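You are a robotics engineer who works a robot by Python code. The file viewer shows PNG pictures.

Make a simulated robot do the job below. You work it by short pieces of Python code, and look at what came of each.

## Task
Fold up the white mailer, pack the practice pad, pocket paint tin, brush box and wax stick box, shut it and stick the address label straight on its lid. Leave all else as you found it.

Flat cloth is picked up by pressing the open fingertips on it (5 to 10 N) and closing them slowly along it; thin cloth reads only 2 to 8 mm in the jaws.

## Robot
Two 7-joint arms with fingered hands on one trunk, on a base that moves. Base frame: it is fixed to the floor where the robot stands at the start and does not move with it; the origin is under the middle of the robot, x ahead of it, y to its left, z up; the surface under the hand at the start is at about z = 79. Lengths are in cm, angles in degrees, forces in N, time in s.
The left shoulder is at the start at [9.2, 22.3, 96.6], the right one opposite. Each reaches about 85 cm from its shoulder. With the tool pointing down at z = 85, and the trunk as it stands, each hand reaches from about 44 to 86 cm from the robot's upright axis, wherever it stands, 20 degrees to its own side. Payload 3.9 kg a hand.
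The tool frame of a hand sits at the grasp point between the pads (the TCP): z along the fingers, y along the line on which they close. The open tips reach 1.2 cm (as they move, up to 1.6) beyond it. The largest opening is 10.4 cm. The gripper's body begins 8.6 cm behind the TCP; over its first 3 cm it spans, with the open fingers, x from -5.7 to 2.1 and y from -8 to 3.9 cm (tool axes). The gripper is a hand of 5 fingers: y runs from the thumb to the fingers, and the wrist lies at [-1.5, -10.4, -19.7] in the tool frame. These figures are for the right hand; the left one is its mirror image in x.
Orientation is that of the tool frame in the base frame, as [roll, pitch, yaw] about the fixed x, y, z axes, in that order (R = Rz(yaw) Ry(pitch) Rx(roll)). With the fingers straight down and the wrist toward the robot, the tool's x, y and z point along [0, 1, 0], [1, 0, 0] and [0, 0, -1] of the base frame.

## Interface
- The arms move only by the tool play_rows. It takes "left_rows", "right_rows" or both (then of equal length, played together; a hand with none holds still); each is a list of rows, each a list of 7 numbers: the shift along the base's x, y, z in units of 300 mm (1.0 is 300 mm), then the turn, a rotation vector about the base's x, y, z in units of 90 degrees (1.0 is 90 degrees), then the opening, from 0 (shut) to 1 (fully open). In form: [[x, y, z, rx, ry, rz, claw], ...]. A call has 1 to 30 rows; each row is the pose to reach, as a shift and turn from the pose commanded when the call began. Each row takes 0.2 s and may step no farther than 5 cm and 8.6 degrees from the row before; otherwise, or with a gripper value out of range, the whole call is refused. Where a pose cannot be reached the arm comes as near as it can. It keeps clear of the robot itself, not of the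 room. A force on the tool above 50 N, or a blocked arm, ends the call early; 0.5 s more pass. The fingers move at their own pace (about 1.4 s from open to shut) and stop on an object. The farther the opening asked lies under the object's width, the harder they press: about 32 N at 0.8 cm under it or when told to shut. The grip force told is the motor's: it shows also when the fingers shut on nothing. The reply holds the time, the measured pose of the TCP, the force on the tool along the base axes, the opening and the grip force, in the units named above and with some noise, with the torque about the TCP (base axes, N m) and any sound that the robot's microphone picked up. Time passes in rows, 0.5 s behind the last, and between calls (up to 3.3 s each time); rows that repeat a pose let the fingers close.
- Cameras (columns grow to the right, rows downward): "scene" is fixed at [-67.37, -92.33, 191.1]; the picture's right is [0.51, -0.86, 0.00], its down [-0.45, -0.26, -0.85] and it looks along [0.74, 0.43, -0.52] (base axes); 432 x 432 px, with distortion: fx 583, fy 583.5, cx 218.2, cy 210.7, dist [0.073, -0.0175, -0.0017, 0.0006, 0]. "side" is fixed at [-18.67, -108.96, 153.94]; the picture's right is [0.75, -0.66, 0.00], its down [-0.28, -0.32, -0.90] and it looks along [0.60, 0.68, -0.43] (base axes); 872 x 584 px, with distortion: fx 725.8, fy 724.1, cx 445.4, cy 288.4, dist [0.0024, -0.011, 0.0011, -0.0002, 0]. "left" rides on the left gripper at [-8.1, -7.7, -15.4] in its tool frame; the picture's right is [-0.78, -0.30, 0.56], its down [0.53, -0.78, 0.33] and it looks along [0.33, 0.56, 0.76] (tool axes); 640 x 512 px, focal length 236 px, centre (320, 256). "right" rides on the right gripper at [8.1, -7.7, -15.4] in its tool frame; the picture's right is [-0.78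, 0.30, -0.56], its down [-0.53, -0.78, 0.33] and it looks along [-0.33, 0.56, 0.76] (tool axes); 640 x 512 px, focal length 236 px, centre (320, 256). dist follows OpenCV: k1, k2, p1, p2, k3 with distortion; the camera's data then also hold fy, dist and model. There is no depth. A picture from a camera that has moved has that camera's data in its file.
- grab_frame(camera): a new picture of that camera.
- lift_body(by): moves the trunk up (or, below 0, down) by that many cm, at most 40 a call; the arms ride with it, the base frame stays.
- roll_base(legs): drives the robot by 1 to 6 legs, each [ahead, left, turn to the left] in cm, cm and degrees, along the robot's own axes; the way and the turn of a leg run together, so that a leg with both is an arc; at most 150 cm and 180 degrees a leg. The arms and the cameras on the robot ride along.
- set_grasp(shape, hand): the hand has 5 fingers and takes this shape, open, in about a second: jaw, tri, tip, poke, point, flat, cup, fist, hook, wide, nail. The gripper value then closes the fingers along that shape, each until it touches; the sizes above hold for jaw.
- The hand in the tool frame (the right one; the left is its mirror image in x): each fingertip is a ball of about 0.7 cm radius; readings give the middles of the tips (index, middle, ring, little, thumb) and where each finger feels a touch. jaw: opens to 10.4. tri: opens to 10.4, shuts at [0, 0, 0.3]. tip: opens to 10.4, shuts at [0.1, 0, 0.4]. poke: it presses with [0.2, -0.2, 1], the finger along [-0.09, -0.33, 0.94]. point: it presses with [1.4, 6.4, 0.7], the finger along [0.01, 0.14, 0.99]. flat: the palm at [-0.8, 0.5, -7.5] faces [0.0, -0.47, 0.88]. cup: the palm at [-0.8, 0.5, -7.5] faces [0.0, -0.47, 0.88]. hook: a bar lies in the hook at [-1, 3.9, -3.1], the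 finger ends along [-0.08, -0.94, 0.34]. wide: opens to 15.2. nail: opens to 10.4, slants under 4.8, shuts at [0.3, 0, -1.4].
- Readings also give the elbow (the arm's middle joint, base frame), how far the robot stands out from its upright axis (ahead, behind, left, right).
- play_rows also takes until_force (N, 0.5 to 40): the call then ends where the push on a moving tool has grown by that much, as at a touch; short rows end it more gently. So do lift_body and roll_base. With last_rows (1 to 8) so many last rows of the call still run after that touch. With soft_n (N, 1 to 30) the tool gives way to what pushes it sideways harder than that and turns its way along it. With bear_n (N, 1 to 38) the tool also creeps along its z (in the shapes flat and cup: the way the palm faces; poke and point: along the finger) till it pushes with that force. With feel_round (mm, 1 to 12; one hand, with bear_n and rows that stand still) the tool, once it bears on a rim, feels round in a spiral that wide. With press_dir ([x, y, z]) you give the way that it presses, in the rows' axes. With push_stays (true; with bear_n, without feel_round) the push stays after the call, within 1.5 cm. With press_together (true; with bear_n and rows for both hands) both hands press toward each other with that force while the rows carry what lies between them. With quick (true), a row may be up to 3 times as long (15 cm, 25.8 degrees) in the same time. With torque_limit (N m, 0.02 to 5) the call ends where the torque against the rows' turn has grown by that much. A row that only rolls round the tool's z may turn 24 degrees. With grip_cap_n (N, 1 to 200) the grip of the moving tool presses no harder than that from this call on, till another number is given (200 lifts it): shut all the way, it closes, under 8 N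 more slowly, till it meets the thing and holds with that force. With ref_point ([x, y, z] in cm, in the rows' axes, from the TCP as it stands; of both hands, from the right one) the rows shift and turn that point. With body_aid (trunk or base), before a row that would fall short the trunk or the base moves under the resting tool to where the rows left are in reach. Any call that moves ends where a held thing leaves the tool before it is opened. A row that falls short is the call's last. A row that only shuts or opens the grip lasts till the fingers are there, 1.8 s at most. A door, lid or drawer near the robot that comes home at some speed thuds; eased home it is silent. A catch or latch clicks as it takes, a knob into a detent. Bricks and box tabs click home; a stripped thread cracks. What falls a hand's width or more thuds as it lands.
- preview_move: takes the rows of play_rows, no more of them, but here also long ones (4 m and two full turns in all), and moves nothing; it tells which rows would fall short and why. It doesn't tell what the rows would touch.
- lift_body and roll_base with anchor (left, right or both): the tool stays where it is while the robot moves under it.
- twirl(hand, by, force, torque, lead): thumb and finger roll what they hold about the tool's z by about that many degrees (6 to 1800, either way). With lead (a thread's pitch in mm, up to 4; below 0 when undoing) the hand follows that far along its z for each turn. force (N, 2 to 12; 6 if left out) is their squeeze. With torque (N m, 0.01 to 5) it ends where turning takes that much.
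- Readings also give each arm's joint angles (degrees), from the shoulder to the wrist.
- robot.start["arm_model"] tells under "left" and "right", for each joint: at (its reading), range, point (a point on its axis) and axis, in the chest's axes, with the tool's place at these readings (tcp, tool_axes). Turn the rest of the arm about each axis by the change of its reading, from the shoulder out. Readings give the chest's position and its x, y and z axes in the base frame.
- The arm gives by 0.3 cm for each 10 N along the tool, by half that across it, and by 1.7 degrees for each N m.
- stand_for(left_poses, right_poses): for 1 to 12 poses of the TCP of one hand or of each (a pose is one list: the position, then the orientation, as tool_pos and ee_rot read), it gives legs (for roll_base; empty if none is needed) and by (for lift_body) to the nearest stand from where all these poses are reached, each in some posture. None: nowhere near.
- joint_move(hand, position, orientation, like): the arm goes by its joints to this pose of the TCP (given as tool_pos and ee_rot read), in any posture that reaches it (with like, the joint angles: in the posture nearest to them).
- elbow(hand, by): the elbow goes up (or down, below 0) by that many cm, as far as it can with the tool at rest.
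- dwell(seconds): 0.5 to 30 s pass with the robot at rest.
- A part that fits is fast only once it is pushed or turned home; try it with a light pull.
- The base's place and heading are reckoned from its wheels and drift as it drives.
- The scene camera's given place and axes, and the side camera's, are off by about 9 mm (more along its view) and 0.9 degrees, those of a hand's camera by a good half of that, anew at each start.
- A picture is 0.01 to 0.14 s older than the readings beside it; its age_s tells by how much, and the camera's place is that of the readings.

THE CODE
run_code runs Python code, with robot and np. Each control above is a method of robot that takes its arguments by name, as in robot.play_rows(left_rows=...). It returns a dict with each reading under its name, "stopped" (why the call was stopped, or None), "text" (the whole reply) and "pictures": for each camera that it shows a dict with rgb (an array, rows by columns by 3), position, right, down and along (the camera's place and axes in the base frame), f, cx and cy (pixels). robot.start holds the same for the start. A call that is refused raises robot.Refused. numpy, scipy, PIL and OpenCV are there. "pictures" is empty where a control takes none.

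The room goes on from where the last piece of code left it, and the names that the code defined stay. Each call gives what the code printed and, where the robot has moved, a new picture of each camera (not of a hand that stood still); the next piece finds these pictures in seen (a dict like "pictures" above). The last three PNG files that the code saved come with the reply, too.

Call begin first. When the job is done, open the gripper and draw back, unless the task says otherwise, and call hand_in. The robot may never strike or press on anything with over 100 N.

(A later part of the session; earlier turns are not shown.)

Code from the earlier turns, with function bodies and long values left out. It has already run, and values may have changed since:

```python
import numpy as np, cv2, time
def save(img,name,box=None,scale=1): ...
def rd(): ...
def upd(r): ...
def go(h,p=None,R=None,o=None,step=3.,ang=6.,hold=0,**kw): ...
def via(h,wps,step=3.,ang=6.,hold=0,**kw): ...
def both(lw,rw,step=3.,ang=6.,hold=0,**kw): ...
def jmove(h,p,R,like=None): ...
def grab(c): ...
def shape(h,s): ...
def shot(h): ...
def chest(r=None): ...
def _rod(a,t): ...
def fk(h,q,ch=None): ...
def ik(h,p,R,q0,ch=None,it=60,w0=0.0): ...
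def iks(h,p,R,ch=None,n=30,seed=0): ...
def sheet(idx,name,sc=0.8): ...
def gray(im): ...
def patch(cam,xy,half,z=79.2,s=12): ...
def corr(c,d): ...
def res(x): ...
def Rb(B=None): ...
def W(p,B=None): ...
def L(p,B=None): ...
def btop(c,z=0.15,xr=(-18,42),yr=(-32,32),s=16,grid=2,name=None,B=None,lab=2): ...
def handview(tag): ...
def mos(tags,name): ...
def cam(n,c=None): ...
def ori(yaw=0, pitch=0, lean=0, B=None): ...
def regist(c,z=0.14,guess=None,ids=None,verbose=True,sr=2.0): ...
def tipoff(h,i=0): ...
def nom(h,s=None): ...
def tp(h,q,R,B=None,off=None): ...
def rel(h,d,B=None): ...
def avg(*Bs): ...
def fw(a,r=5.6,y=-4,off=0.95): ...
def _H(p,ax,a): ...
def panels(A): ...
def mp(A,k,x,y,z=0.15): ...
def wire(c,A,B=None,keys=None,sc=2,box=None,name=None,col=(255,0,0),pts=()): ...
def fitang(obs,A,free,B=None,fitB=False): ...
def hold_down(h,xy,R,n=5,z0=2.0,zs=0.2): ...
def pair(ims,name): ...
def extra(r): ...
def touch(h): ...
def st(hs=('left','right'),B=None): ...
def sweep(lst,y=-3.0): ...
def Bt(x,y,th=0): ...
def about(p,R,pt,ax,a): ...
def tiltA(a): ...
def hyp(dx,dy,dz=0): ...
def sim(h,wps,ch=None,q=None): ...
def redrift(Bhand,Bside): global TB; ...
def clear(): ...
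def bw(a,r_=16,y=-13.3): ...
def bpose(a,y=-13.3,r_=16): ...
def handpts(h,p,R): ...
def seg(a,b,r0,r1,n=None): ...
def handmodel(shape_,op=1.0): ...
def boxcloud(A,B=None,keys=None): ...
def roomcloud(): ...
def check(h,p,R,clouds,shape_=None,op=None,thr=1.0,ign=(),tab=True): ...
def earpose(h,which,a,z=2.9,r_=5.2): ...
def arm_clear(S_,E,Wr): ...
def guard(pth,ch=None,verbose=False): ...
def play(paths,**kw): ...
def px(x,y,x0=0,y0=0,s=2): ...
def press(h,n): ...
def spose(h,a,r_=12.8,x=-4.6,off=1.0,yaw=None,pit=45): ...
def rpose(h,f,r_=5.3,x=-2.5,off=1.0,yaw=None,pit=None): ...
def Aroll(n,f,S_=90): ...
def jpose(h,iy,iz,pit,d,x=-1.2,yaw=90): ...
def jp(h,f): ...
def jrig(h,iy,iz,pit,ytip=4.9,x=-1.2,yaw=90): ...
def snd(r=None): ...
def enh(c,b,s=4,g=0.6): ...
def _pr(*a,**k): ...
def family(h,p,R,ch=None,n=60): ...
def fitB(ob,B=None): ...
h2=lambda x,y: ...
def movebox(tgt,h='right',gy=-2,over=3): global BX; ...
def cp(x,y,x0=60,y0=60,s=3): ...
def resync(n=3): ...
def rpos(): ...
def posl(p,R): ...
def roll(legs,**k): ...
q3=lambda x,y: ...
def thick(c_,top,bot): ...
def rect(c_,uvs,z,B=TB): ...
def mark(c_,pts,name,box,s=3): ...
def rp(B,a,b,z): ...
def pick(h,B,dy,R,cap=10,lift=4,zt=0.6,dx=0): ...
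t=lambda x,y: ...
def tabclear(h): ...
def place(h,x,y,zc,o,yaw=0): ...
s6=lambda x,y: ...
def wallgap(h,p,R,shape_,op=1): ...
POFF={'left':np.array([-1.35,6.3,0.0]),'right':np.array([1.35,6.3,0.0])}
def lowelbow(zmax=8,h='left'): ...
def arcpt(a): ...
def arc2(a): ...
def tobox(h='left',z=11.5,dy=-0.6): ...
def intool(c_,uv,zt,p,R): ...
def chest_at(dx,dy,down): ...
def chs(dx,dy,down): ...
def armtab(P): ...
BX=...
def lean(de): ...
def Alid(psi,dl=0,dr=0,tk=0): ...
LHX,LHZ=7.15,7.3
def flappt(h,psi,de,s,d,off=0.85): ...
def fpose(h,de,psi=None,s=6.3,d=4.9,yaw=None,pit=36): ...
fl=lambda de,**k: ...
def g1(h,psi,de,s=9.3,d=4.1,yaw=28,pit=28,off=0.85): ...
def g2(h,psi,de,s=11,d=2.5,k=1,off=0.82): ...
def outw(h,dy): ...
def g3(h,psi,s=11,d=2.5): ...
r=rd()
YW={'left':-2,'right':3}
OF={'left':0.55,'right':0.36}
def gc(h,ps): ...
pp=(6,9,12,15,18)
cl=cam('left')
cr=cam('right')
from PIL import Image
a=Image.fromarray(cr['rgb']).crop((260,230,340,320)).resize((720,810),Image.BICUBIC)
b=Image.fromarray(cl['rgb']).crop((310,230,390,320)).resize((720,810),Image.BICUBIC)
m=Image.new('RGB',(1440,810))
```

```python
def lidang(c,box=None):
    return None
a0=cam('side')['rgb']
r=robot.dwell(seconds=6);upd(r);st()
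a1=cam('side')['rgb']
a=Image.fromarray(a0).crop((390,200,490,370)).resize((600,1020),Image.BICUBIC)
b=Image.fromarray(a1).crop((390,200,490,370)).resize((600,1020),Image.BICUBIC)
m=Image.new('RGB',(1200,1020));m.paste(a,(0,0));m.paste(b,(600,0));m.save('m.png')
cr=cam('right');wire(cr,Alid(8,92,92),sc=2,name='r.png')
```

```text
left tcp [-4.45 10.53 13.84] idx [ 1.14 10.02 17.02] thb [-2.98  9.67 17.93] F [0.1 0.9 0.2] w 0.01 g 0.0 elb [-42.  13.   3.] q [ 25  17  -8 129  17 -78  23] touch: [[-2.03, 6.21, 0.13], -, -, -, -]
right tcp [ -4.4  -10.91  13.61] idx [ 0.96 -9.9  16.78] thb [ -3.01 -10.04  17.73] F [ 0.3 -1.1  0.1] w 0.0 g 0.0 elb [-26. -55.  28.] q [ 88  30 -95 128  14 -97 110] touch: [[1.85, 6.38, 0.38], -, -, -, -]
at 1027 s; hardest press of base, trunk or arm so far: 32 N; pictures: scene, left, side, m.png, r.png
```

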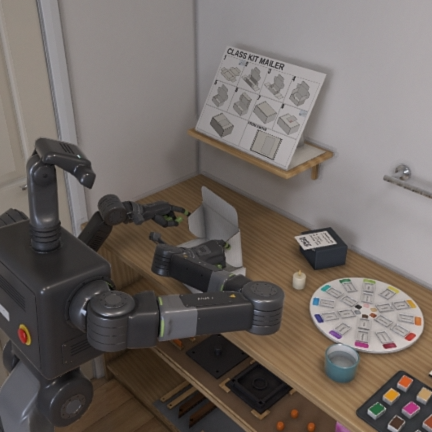

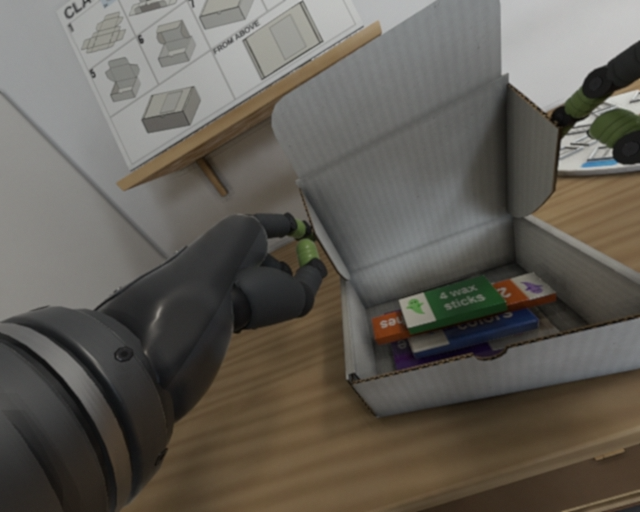

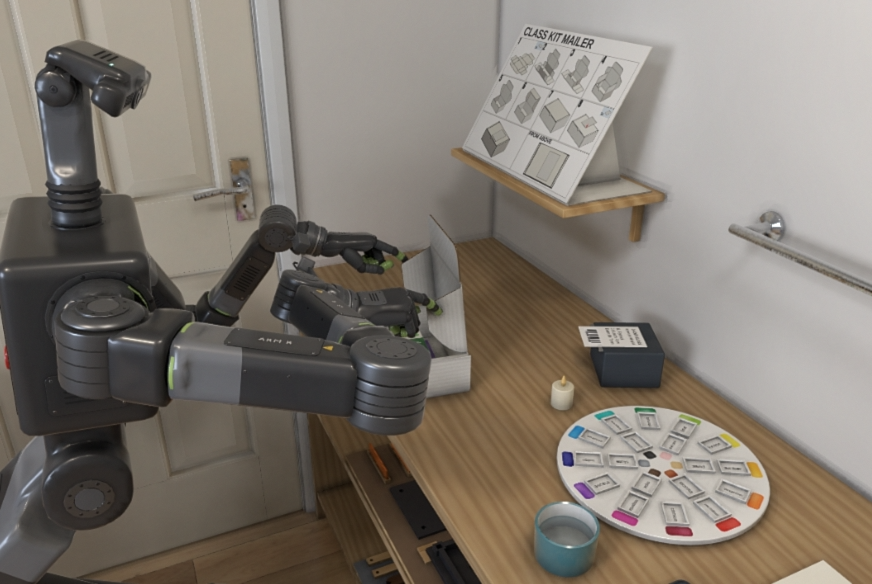

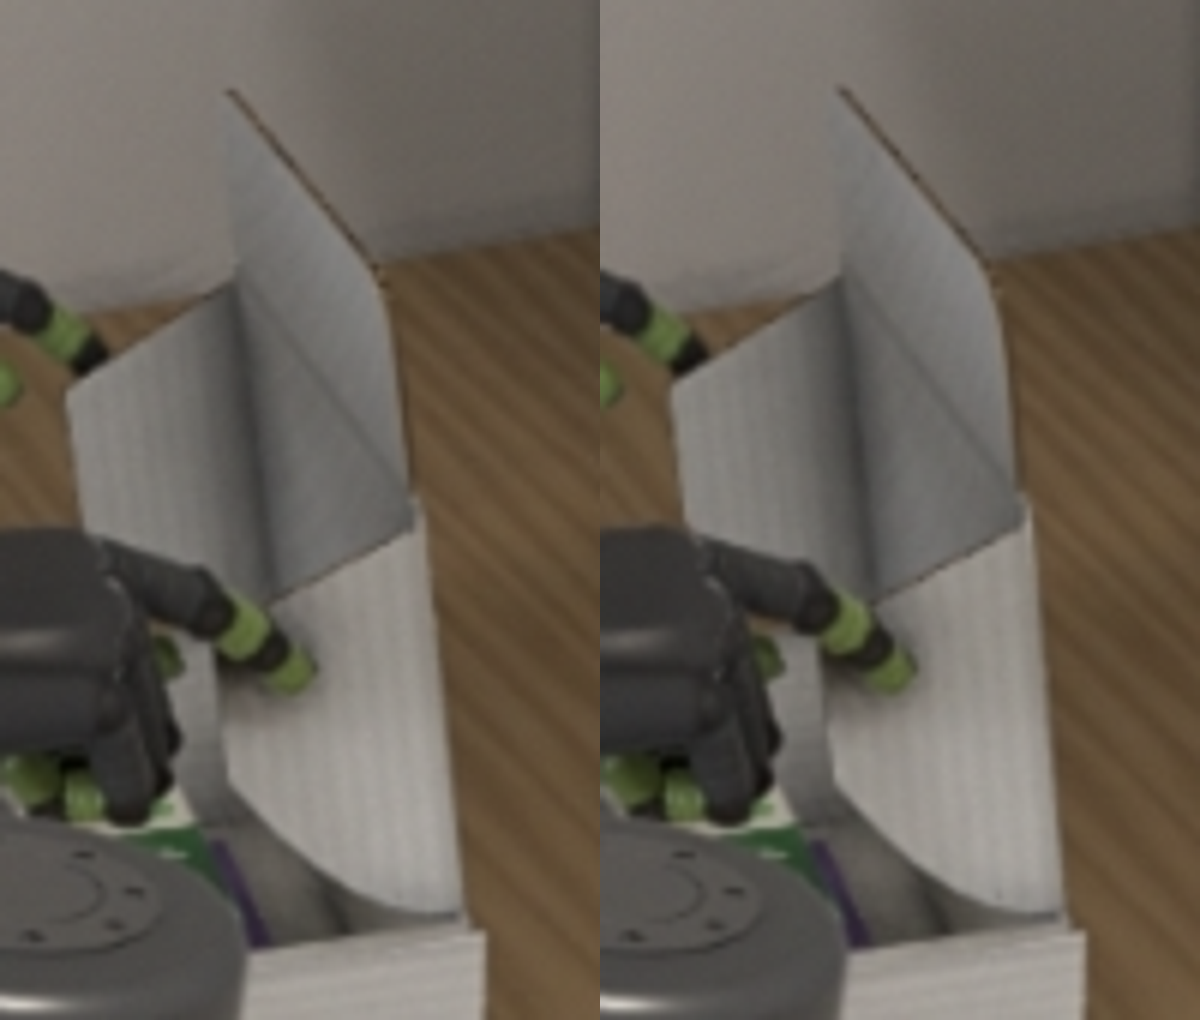

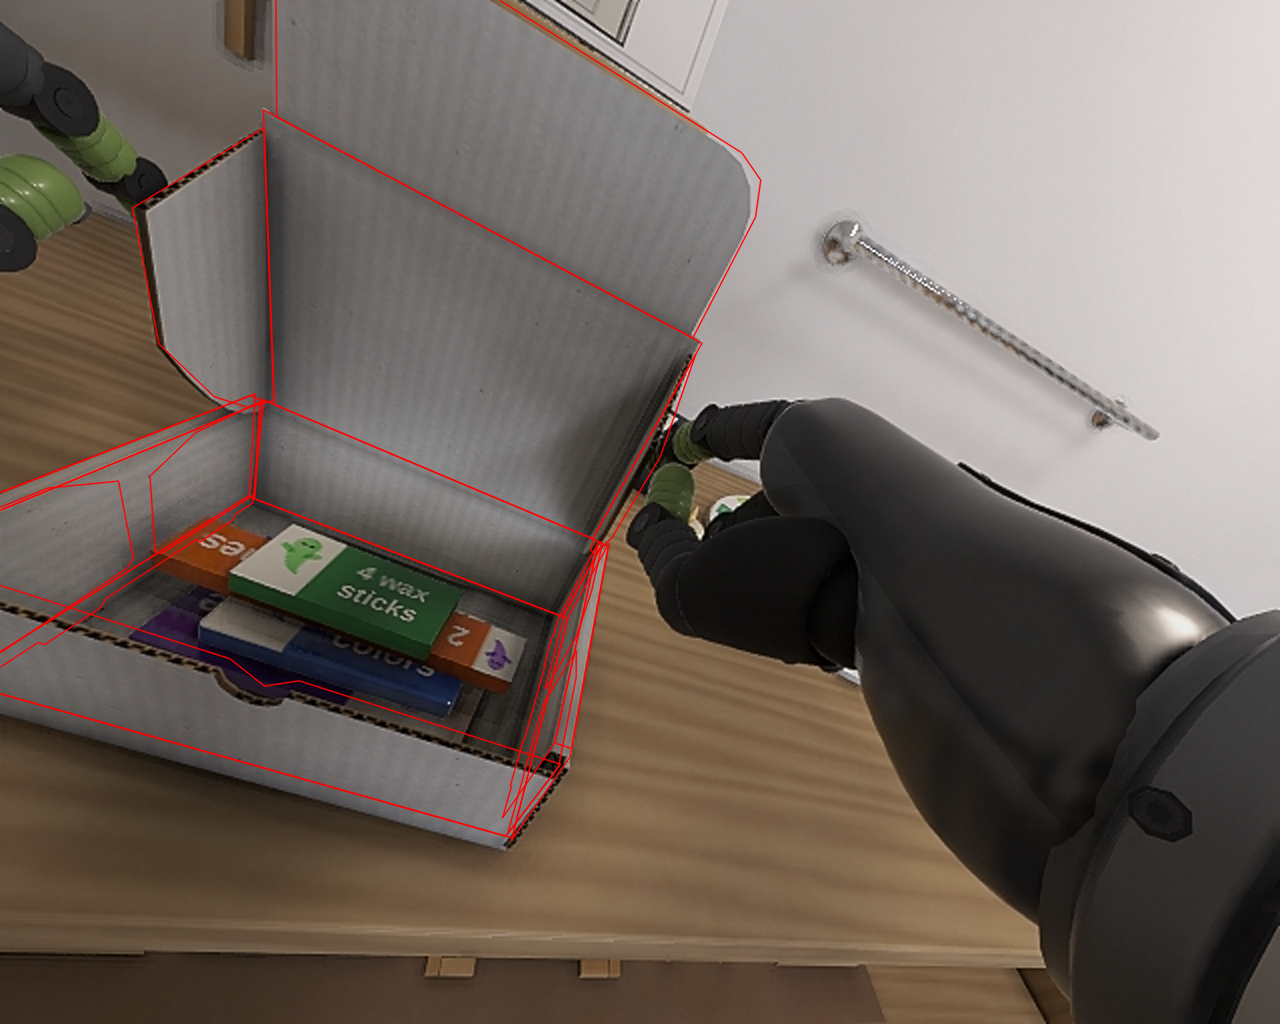

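```python
both([outw('left',3.0)],[outw('right',3.0)],step=0.5,hold=3)
st()
cs=cam('side');cl=cam('left');cr=cam('right')
wire(cl,Alid(2,78,78),sc=2,name='l.png');wire(cr,Alid(2,78,78),sc=2,name='r.png')
```

```text
left tcp [-4.52 13.56 13.93] idx [ 1.08 13.01 17.1 ] thb [-3.04 12.68 18.02] F [-0.   0.  -0.4] w 0.01 g 0.1 elb [-42.  15.   3.] q [ 24  20  -4 128  22 -77  21] 
right tcp [ -4.46 -13.93  13.69] idx [  1.01 -12.9   16.84] thb [ -3.08 -13.05  17.81] F [ 0.3 -0.   0. ] w 0.0 g 0.0 elb [-27. -59.  28.] q [ 88  36 -96 132  14 -95 109]
at 1029 s; hardest press of base, trunk or arm so far: 32 N; pictures: scene, right, left, side, l.png, r.png
```

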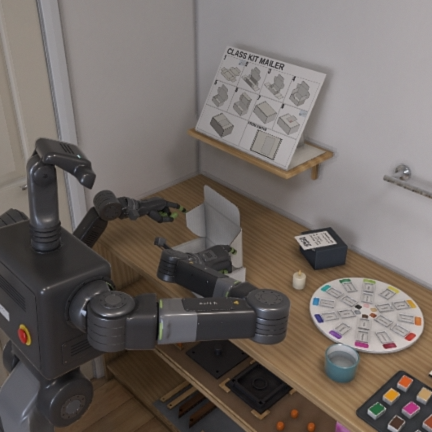

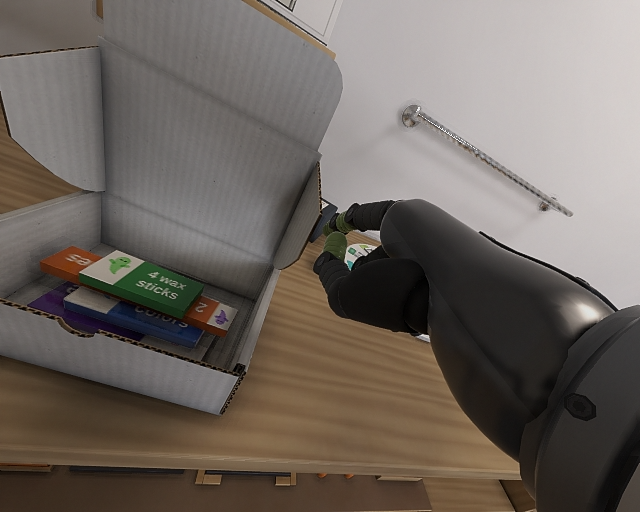

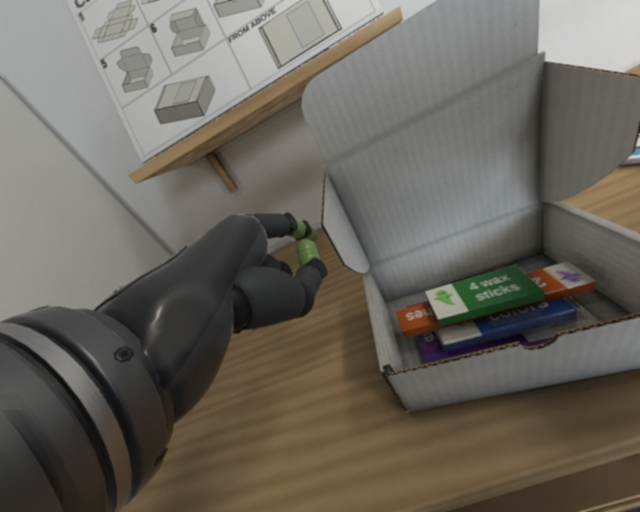

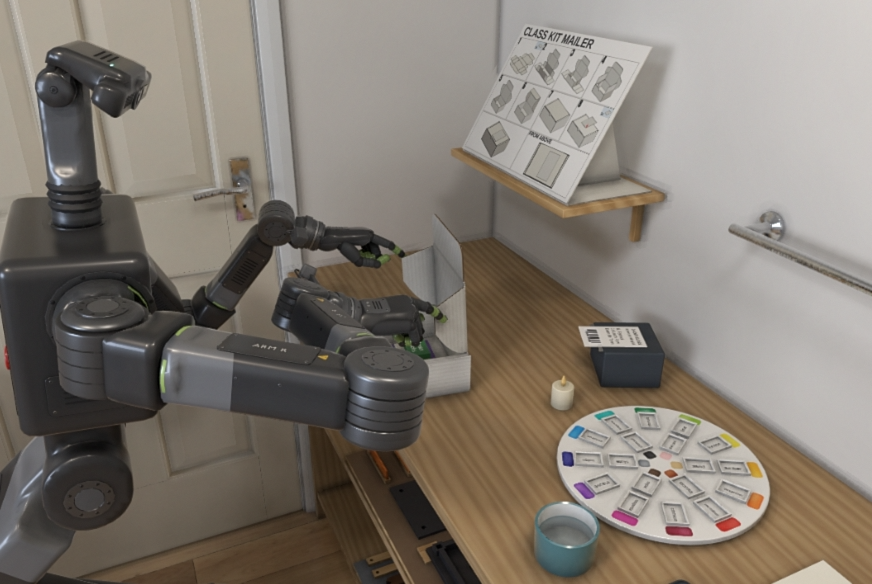

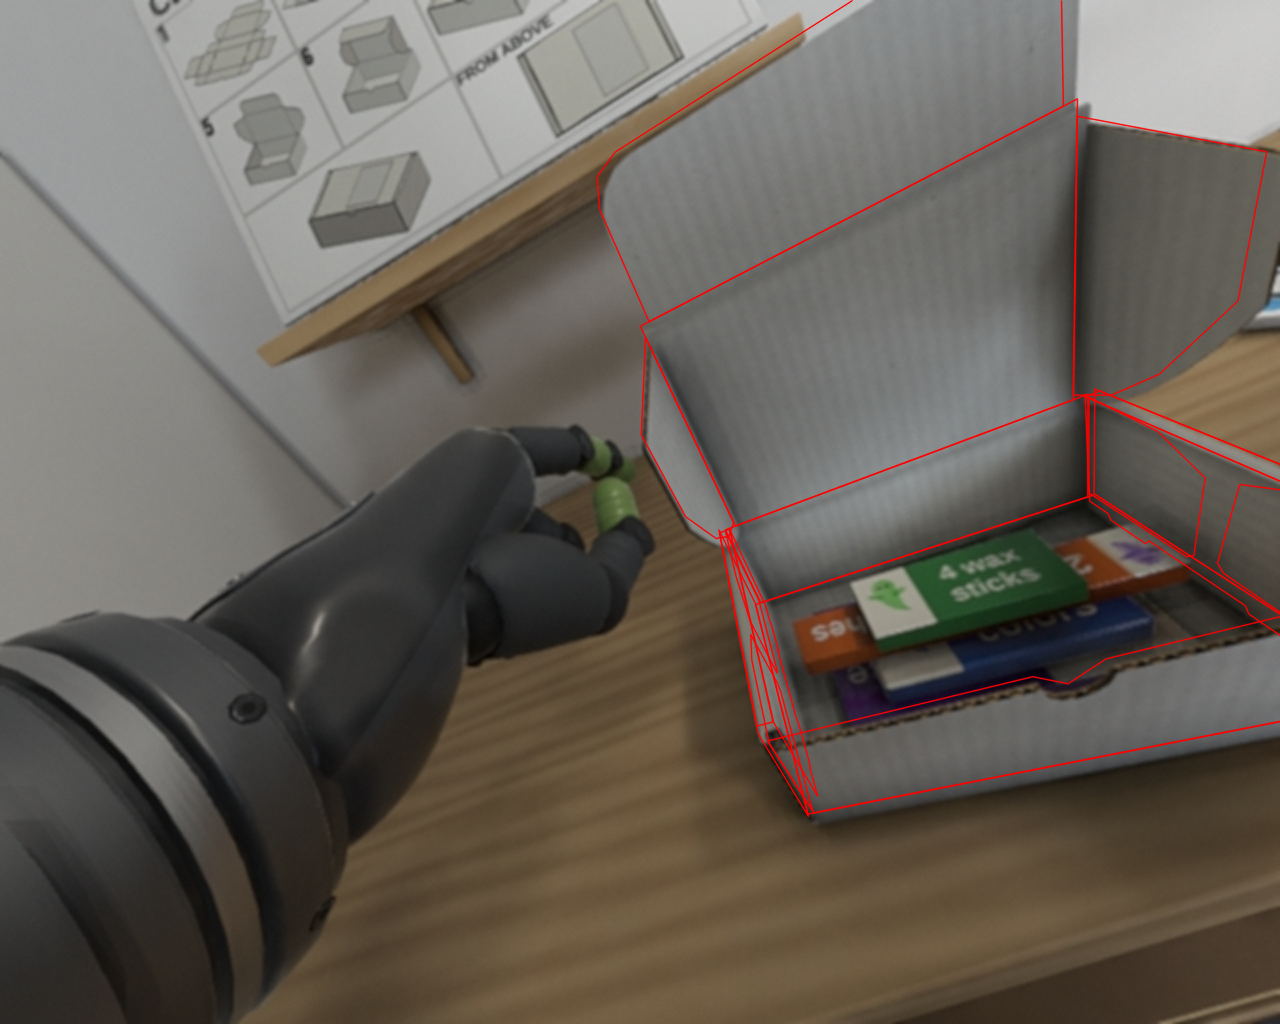

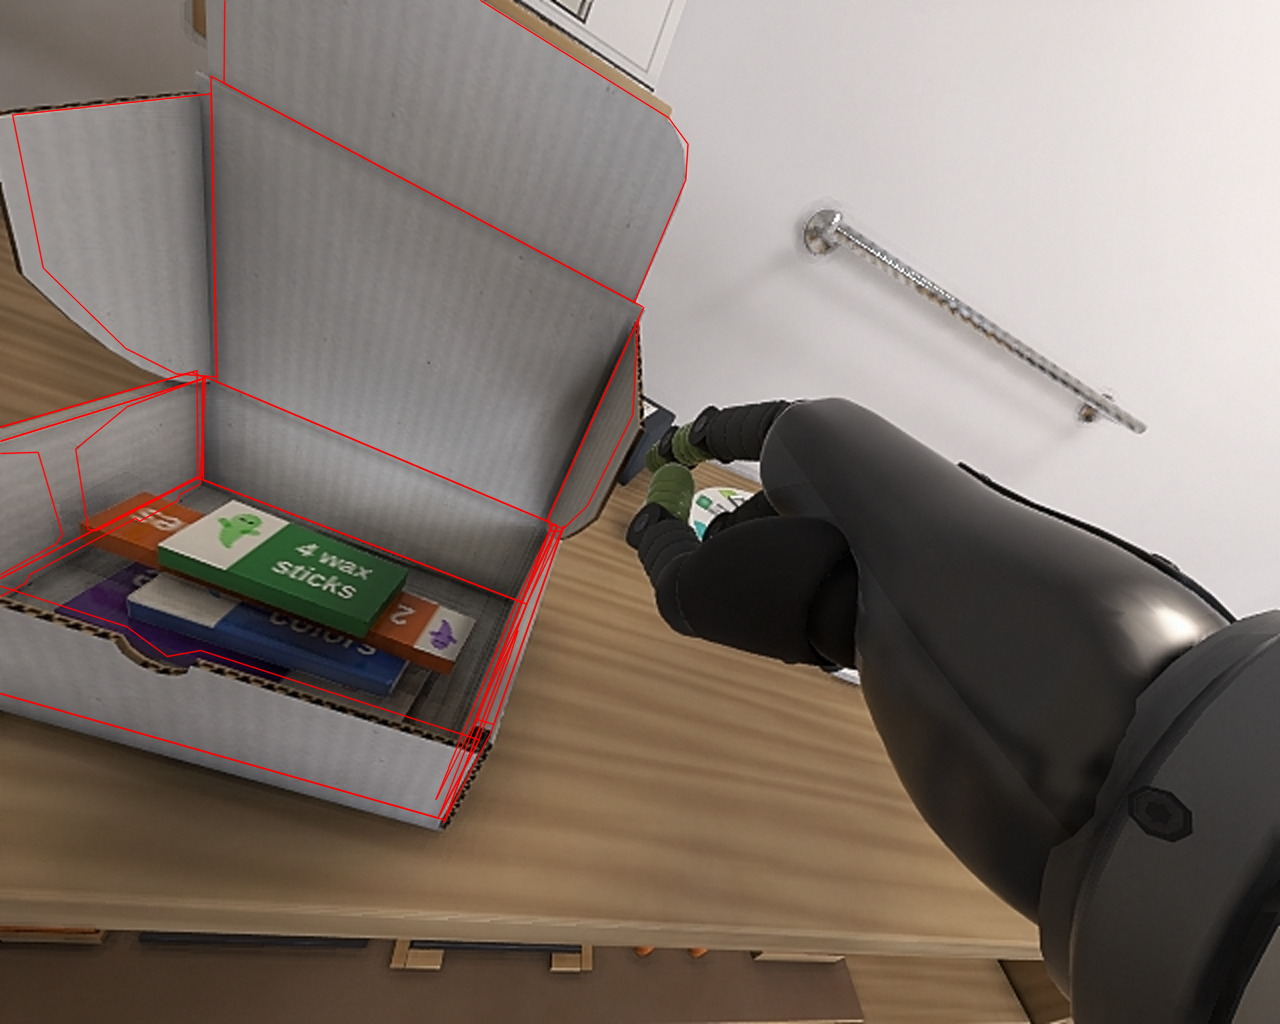

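```python
LHX=6.95
def lidpt(psi,s,y=0,off=0.8):
    ps=np.radians(psi);u=np.array([-np.sin(ps),0,np.cos(ps)]);n=np.array([np.cos(ps),0,np.sin(ps)])
    return np.array([LHX,y,LHZ])+s*u+off*n
RP=ori(25,2)
def lp(psi,s=19.3,off=0.8,y=-0.5,R=None): return tp('right',lidpt(psi,s,y,off),RP if R is None else R,off=POFF['right'])
wr=[tp('right',[2,-16,22],ori(20,22,4),off=POFF['right']),tp('right',[5,-13,31],ori(25,10),off=POFF['right']),lp(2,23.5,1.5),lp(2,19.3,1.5)]
sim('right',wr+[lp(p) for p in(2,20,40,60)]+[lp(75,12.5),lp(90,12.5)])
cl_=boxcloud(Alid(2,78,78))
for w in wr: print(check('right',*w,cl_,thr=1.5))
for p in (2,20,40,60): print(p,check('right',*lp(p),boxcloud(Alid(p,88,88)),thr=1.2))
wl=[tp('left',[0,17,16],ori(-30,28),off=POFF['left'])];sim('left',wl)
```

```text
right [102.  54. -92. 132.  38. -67.  81.] err 0.0 elb [-34. -66.  34.] wr [-26. -37.  34.]
  right [118.  43. -88. 109.  74. -72.  55.] err 0.0 elb [-31. -62.  41.] wr [-19. -35.  48.]
  right [118.  17. -88.  82.  80. -76.  52.] err 0.02 elb [-25. -49.  44.] wr [-12. -22.  50.]
  right [114.  18. -91.  86.  76. -72.  55.] err 0.0 elb [-25. -49.  42.] wr [-12. -22.  46.]
  right [115.  19. -91.  87.  76. -73.  56.] err 0.01 elb [-25. -49.  42.] wr [-12. -22.  46.]
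  right [116.  21. -91. 101.  75. -76.  67.] err 0.01 elb [-25. -50.  43.] wr [-18. -21.  45.]
  right [116.  21. -92. 113.  71. -79.  80.] err 0.01 elb [-25. -50.  42.] wr [-24. -20.  42.]
  right [113.  18. -96. 122.  64. -80.  92.] err 0.01 elb [-24. -49.  41.] wr [-29. -19.  37.]
  right [ 106.   19. -103.  116.   54.  -73.   89.] err 0.02 elb [-24. -50.  37.] wr [-24. -20.  30.]
  right [ 102.   19. -105.  117.   49.  -73.   92.] err 0.0 elb [-23. -49.  35.] wr [-25. -20.  27.]
[]
[]
[]
['itip-TK 0.4', 'idx-TK 0.4', 'oth-TK 0.8', 'thb-TK 1.3']
2 ['itip-TK -0.3', 'idx-TK -0.3', 'oth-TK 1.1']
20 ['itip-TK -0.1', 'idx-TK 0.2', 'oth-TK 1.2']
40 ['itip-TK -0.1', 'idx-TK 0.8']
60 ['itip-TK -0.1']
  left [ 28.  41.   1. 106.  73. -65. -24.] err 0.0 elb [-43.  25.  10.] wr [-18.  21.  26.]
at 1029 s; hardest press of base, trunk or arm so far: 32 N; pictures: none, as the robot has not moved
```

```python
via('left',wl,step=2)
wr[2]=lp(2,23.5,1.8);wr[3]=lp(2,19.5,1.8)
via('right',wr[:3],step=2.5,hold=1)
via('right',wr[3:],step=0.6,until_force=2.5)
r=robot.dwell(seconds=0.5);upd(r);st()
cs=cam('side');cl=cam('left');cr=cam('right')
save(cs['rgb'],'s.png',(330,150,530,420),4)
```

```text
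left tcp [-4.15 21.12 13.18] idx [ 0.02 17.19 16.14] thb [-3.76 18.9  17.  ] F [ 0.3  0.2 -0.2] w 0.01 g 0.0 elb [-43.  25.   9.] q [ 27  39   3 108  72 -67 -24] 
right tcp [ 2.99 -4.41 26.52] idx [ 8.04 -0.5  26.74] thb [ 4.97 -1.66 29.37] F [ 0.1 -0.9  0.1] w 0.0 g 0.1 elb [-24. -50.  42.] q [114  19 -90  86  76 -73  55]
at 1038 s; hardest press of base, trunk or arm so far: 32 N; pictures: scene, right, left, side, s.png
```

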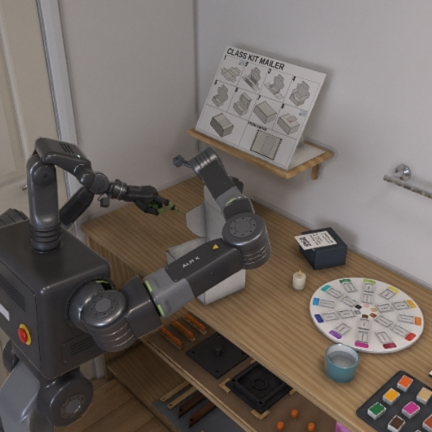

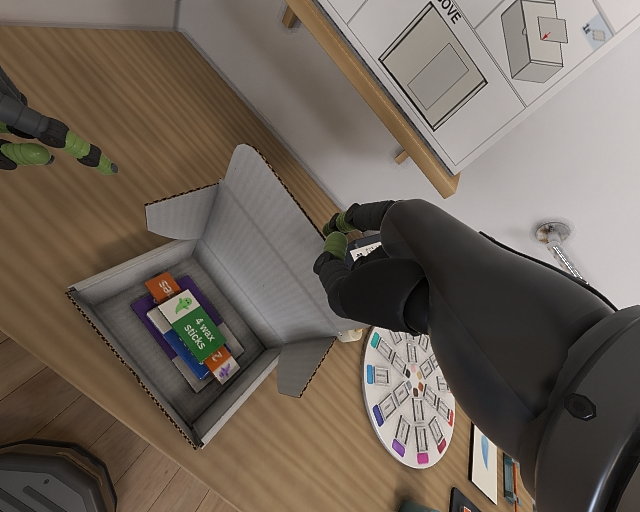

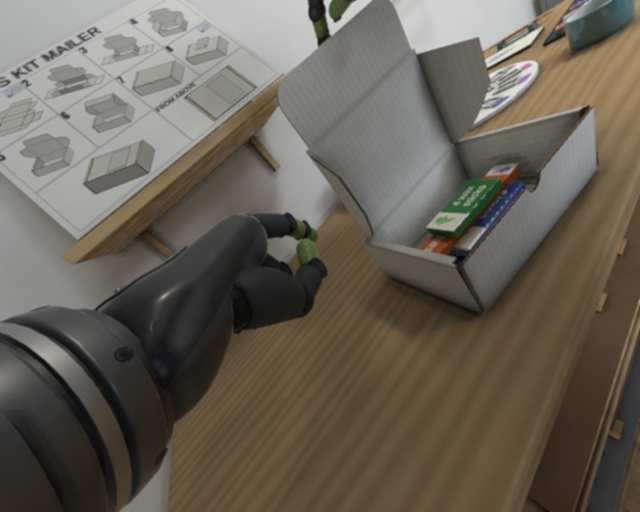

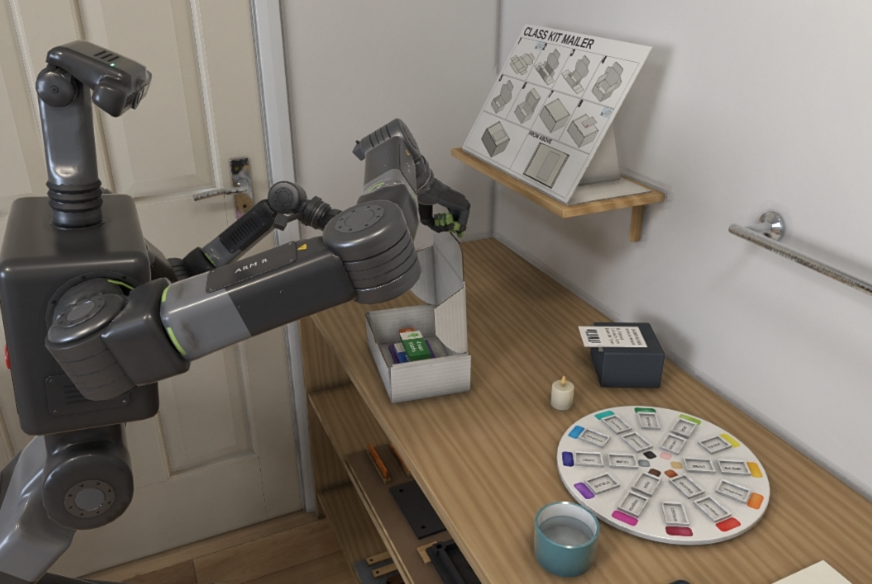

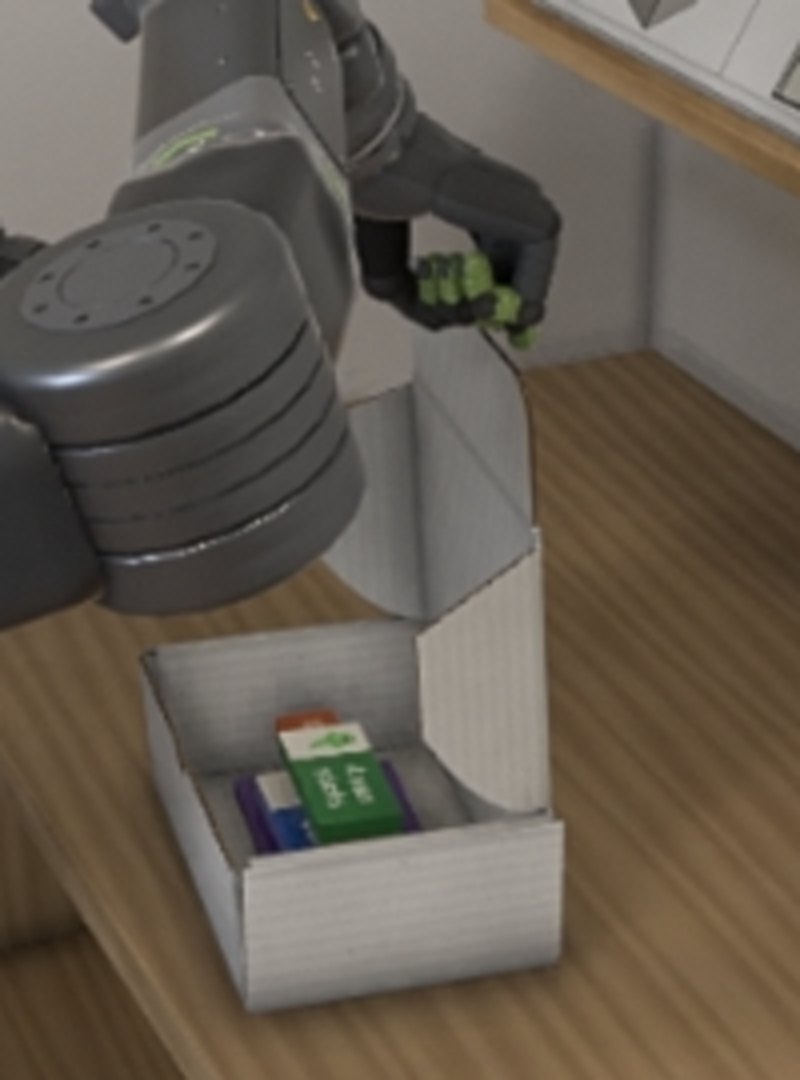

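```python
def fr(h):
    r=rd();return Rb(BX).inv().apply(r.get(h+'_mean force',r[h+'_force'])).round(2)
for p in (3,8,12,16,20,26):
    via('right',[lp(p,19.5-0.3*p/60)],step=0.5,hold=4)
    f=fr('right');print(p,f,rd()['right_touch'][0])
    if np.linalg.norm(f)>2.2:break
cs=cam('side');cl=cam('left');cr=cam('right')
save(cs['rgb'],'s.png',(330,190,530,420),4)
wire(cl,Alid(p-1,82,82,3),sc=2,name='l.png');save(cr['rgb'],'r.png',(40,120,380,470),3)
```

```text
Traceback (most recent call last):
  File "code191", line 5, in <module>
    f=fr('right');print(p,f,rd()['right_touch'][0])
                            ~~~~^^^^^^^^^^^^^^^
KeyError: 'right_touch'
at 1039 s; hardest press of base, trunk or arm so far: 32 N; pictures: scene, right, side
```

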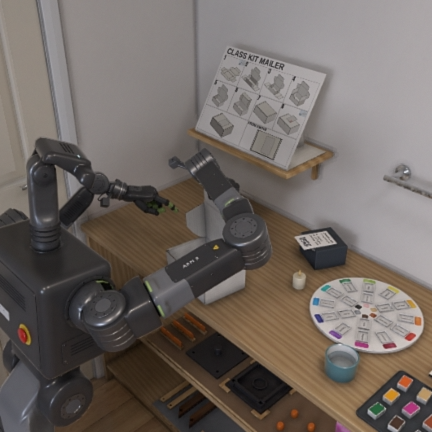

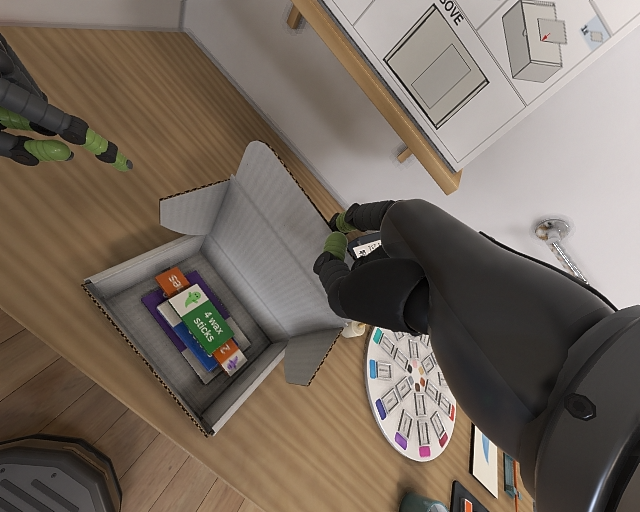

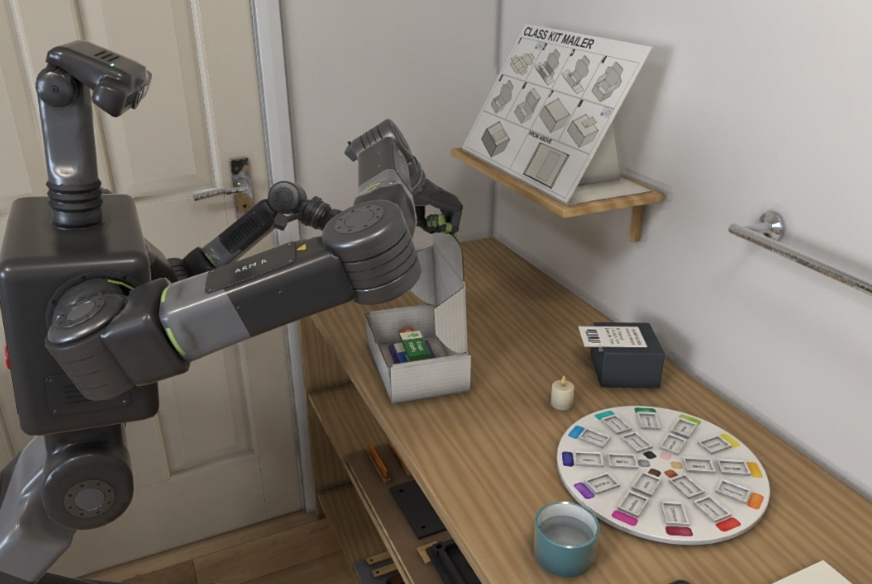

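```python
def tch(h): return rd().get(h+'_touch')
for p in (8,12,16,20,26):
    via('right',[lp(p,19.5-0.3*p/60)],step=0.5,hold=4)
    f=fr('right');print(p,f,tch('right'))
    if np.linalg.norm(f)>2.2:break
cs=cam('side');cl=cam('left');cr=cam('right')
save(cs['rgb'],'s.png',(330,190,530,420),4)
wire(cl,Alid(p-1,82,82,3),sc=2,name='l.png');save(cr['rgb'],'r.png',(40,120,380,470),3)
```

```text
8 [ 0.2  -0.14  0.15] [[1.56, 5.46, -1.29], None, None, None, None]
12 [ 0.87 -0.08  0.24] [[1.67, 5.78, 0.09], None, None, None, None]
16 [0.71 0.14 0.33] [[1.58, 5.78, 0.04], None, None, None, None]
20 [1.15 0.07 1.64] [[1.62, 5.8, 0.2], None, None, None, None]
26 [1.27 0.17 2.43] [[1.56, 5.81, 0.22], None, None, None, None]
at 1047 s; hardest press of base, trunk or arm so far: 32 N; pictures: scene, right, side, s.png, l.png, r.png
```

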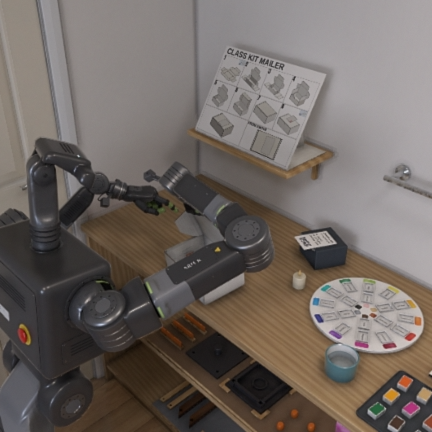

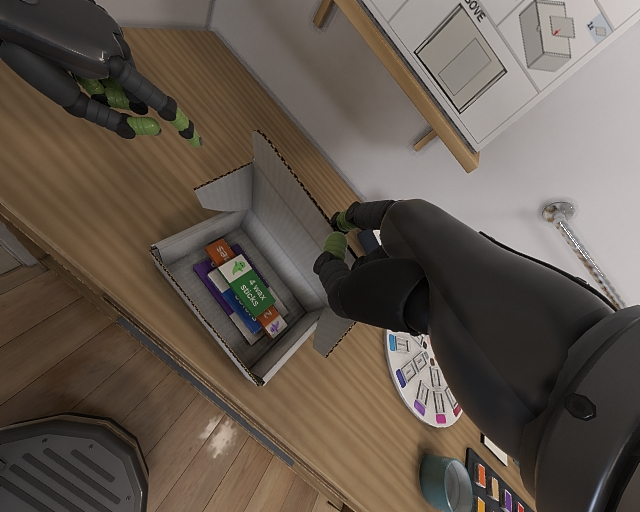

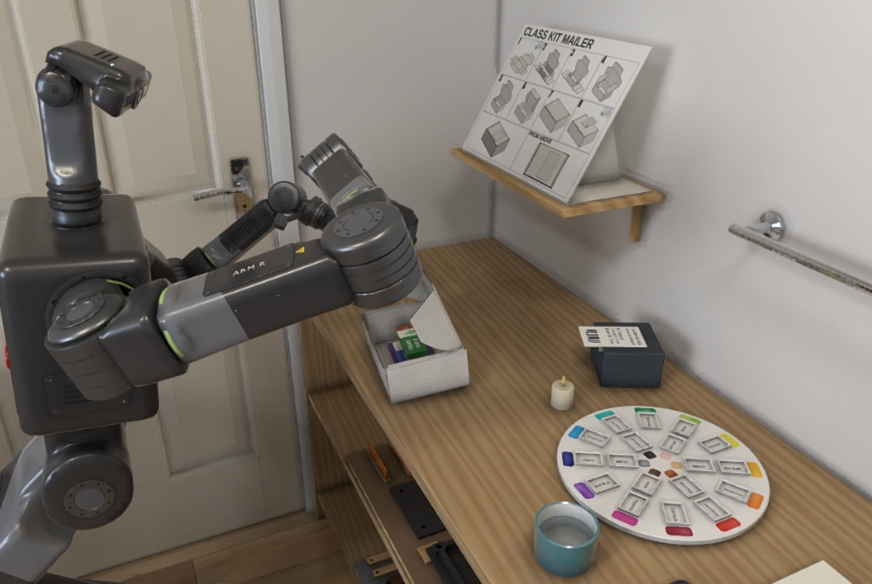

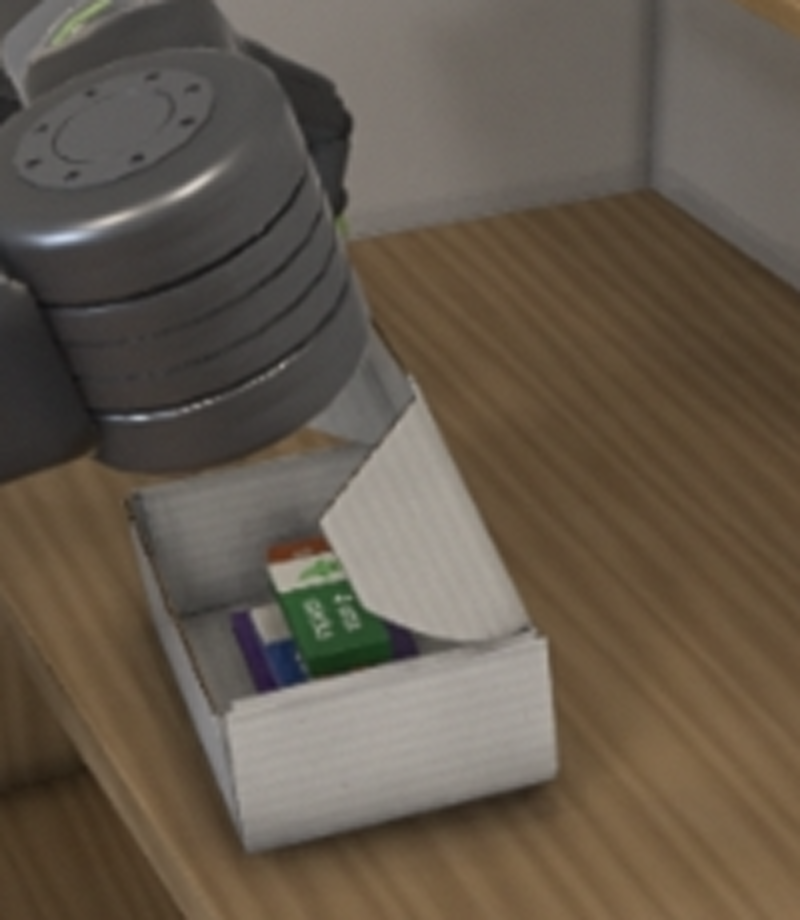

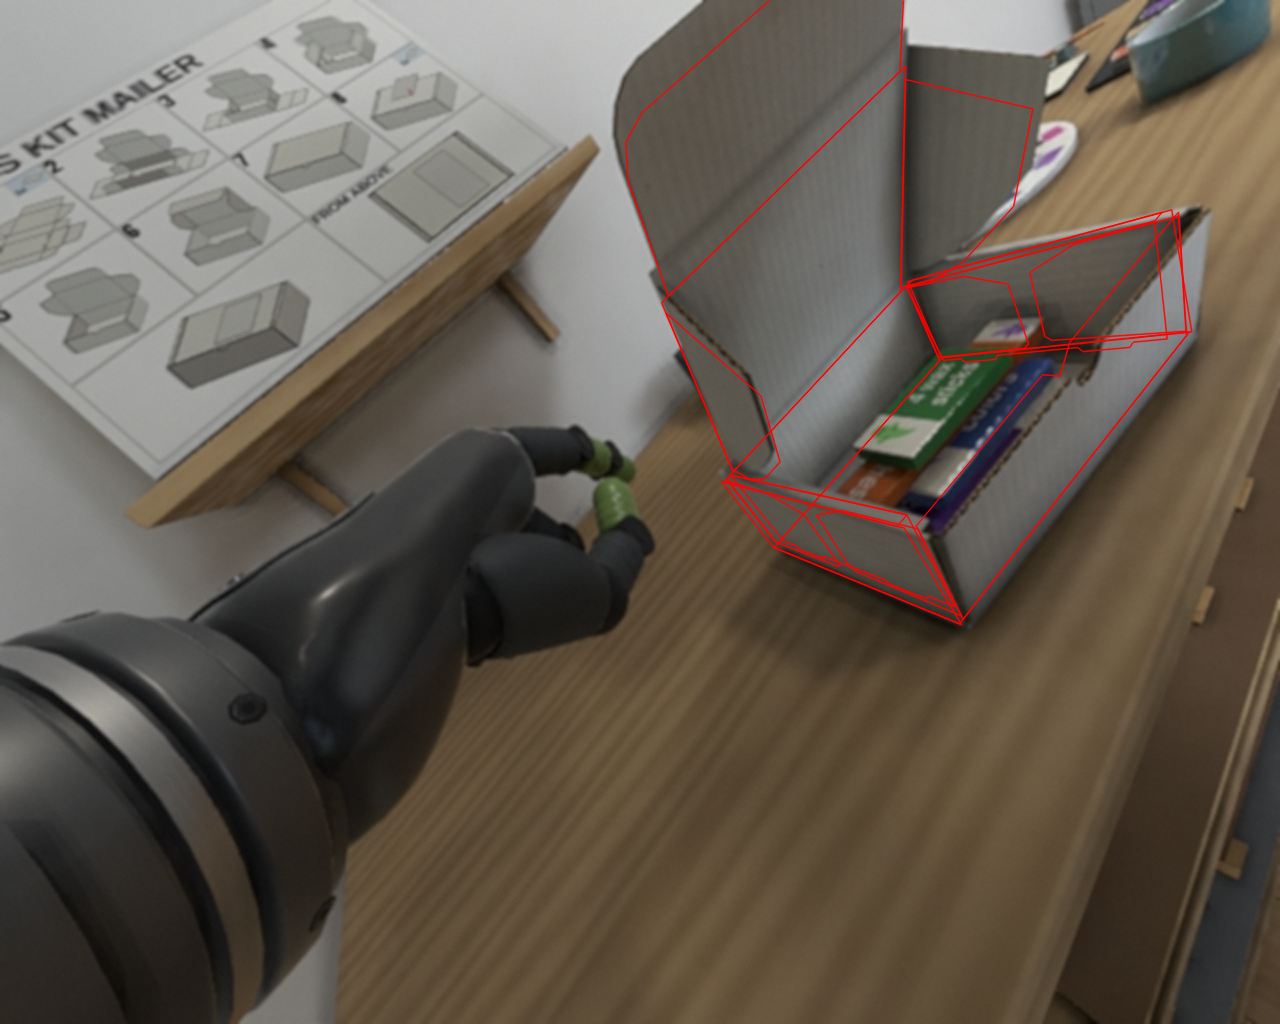

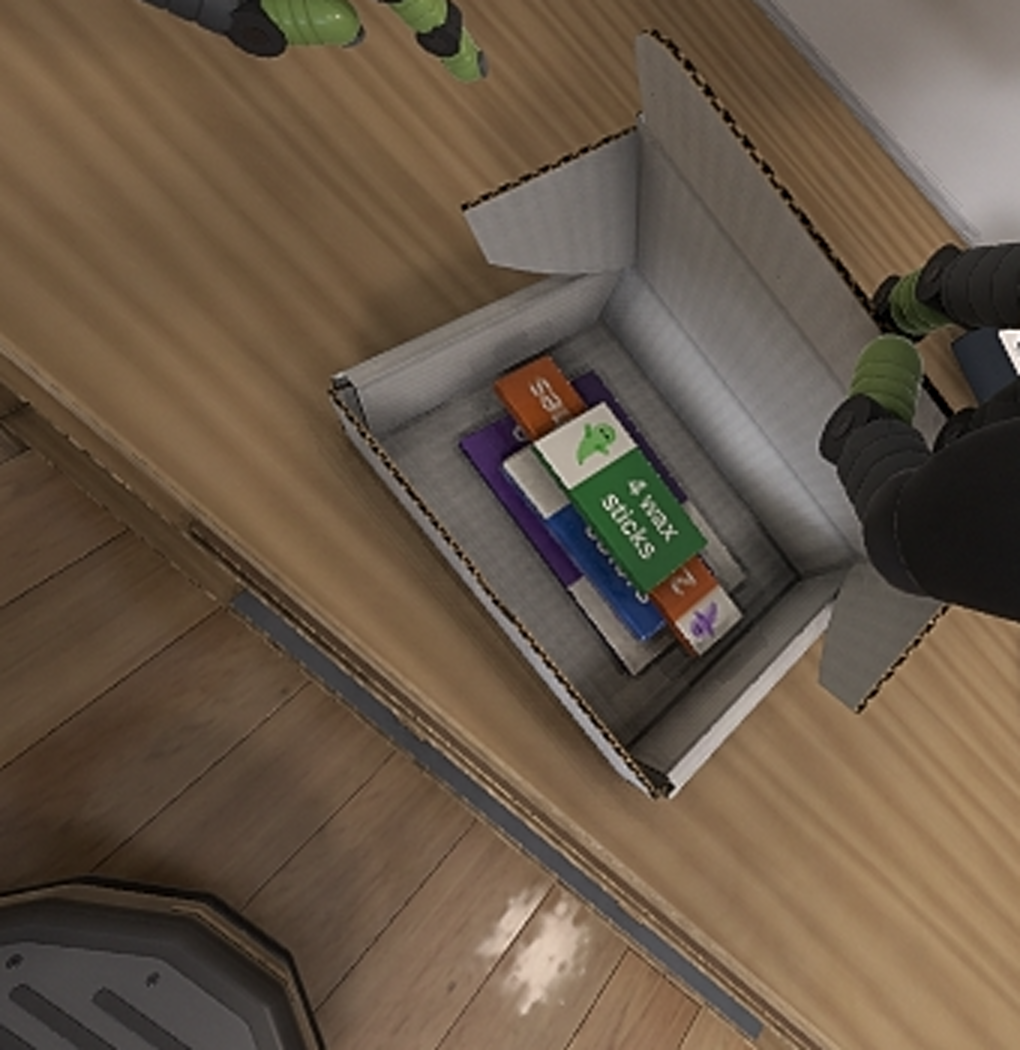

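```python
for i in range(2):
    r=robot.dwell(seconds=2);upd(r);print(fr('right'),tch('right'))
cs=cam('side');cr=cam('right');cl=cam('left')
a=Image.fromarray(cs['rgb']).crop((420,320,480,370)).resize((720,600),Image.BICUBIC)
b=Image.fromarray(cl['rgb']).crop((345,205,405,255)).resize((720,600),Image.BICUBIC)
c=Image.fromarray(cr['rgb']).crop((200,185,260,235)).resize((720,600),Image.BICUBIC)
d=Image.fromarray(cl['rgb']).crop((440,105,500,155)).resize((720,600),Image.BICUBIC)
m=Image.new('RGB',(1440,1200));m.paste(a,(0,0));m.paste(b,(720,0));m.paste(c,(0,600));m.paste(d,(720,600));m.save('m.png')
for p in (22,19,16,13):
    via('right',[lp(p,19.5)],step=0.3,hold=4);print(p,fr('right'))
cl=cam('left');wire(cl,Alid(12,80,80,1),sc=2,name='l.png')
```

```text
[ 1.31 -0.14  1.99] [[1.53, 5.82, 0.17], None, None, None, None]
[1.19 0.13 1.6 ] [[1.58, 5.85, 0.24], None, None, None, None]
22 [ 0.57 -0.11 -0.27]
19 [ 0.93 -0.03  0.23]
16 [0.46 0.13 0.58]
13 [ 0.31 -0.23  0.35]
at 1059 s; hardest press of base, trunk or arm so far: 32 N; pictures: scene, right, side, m.png, l.png
```

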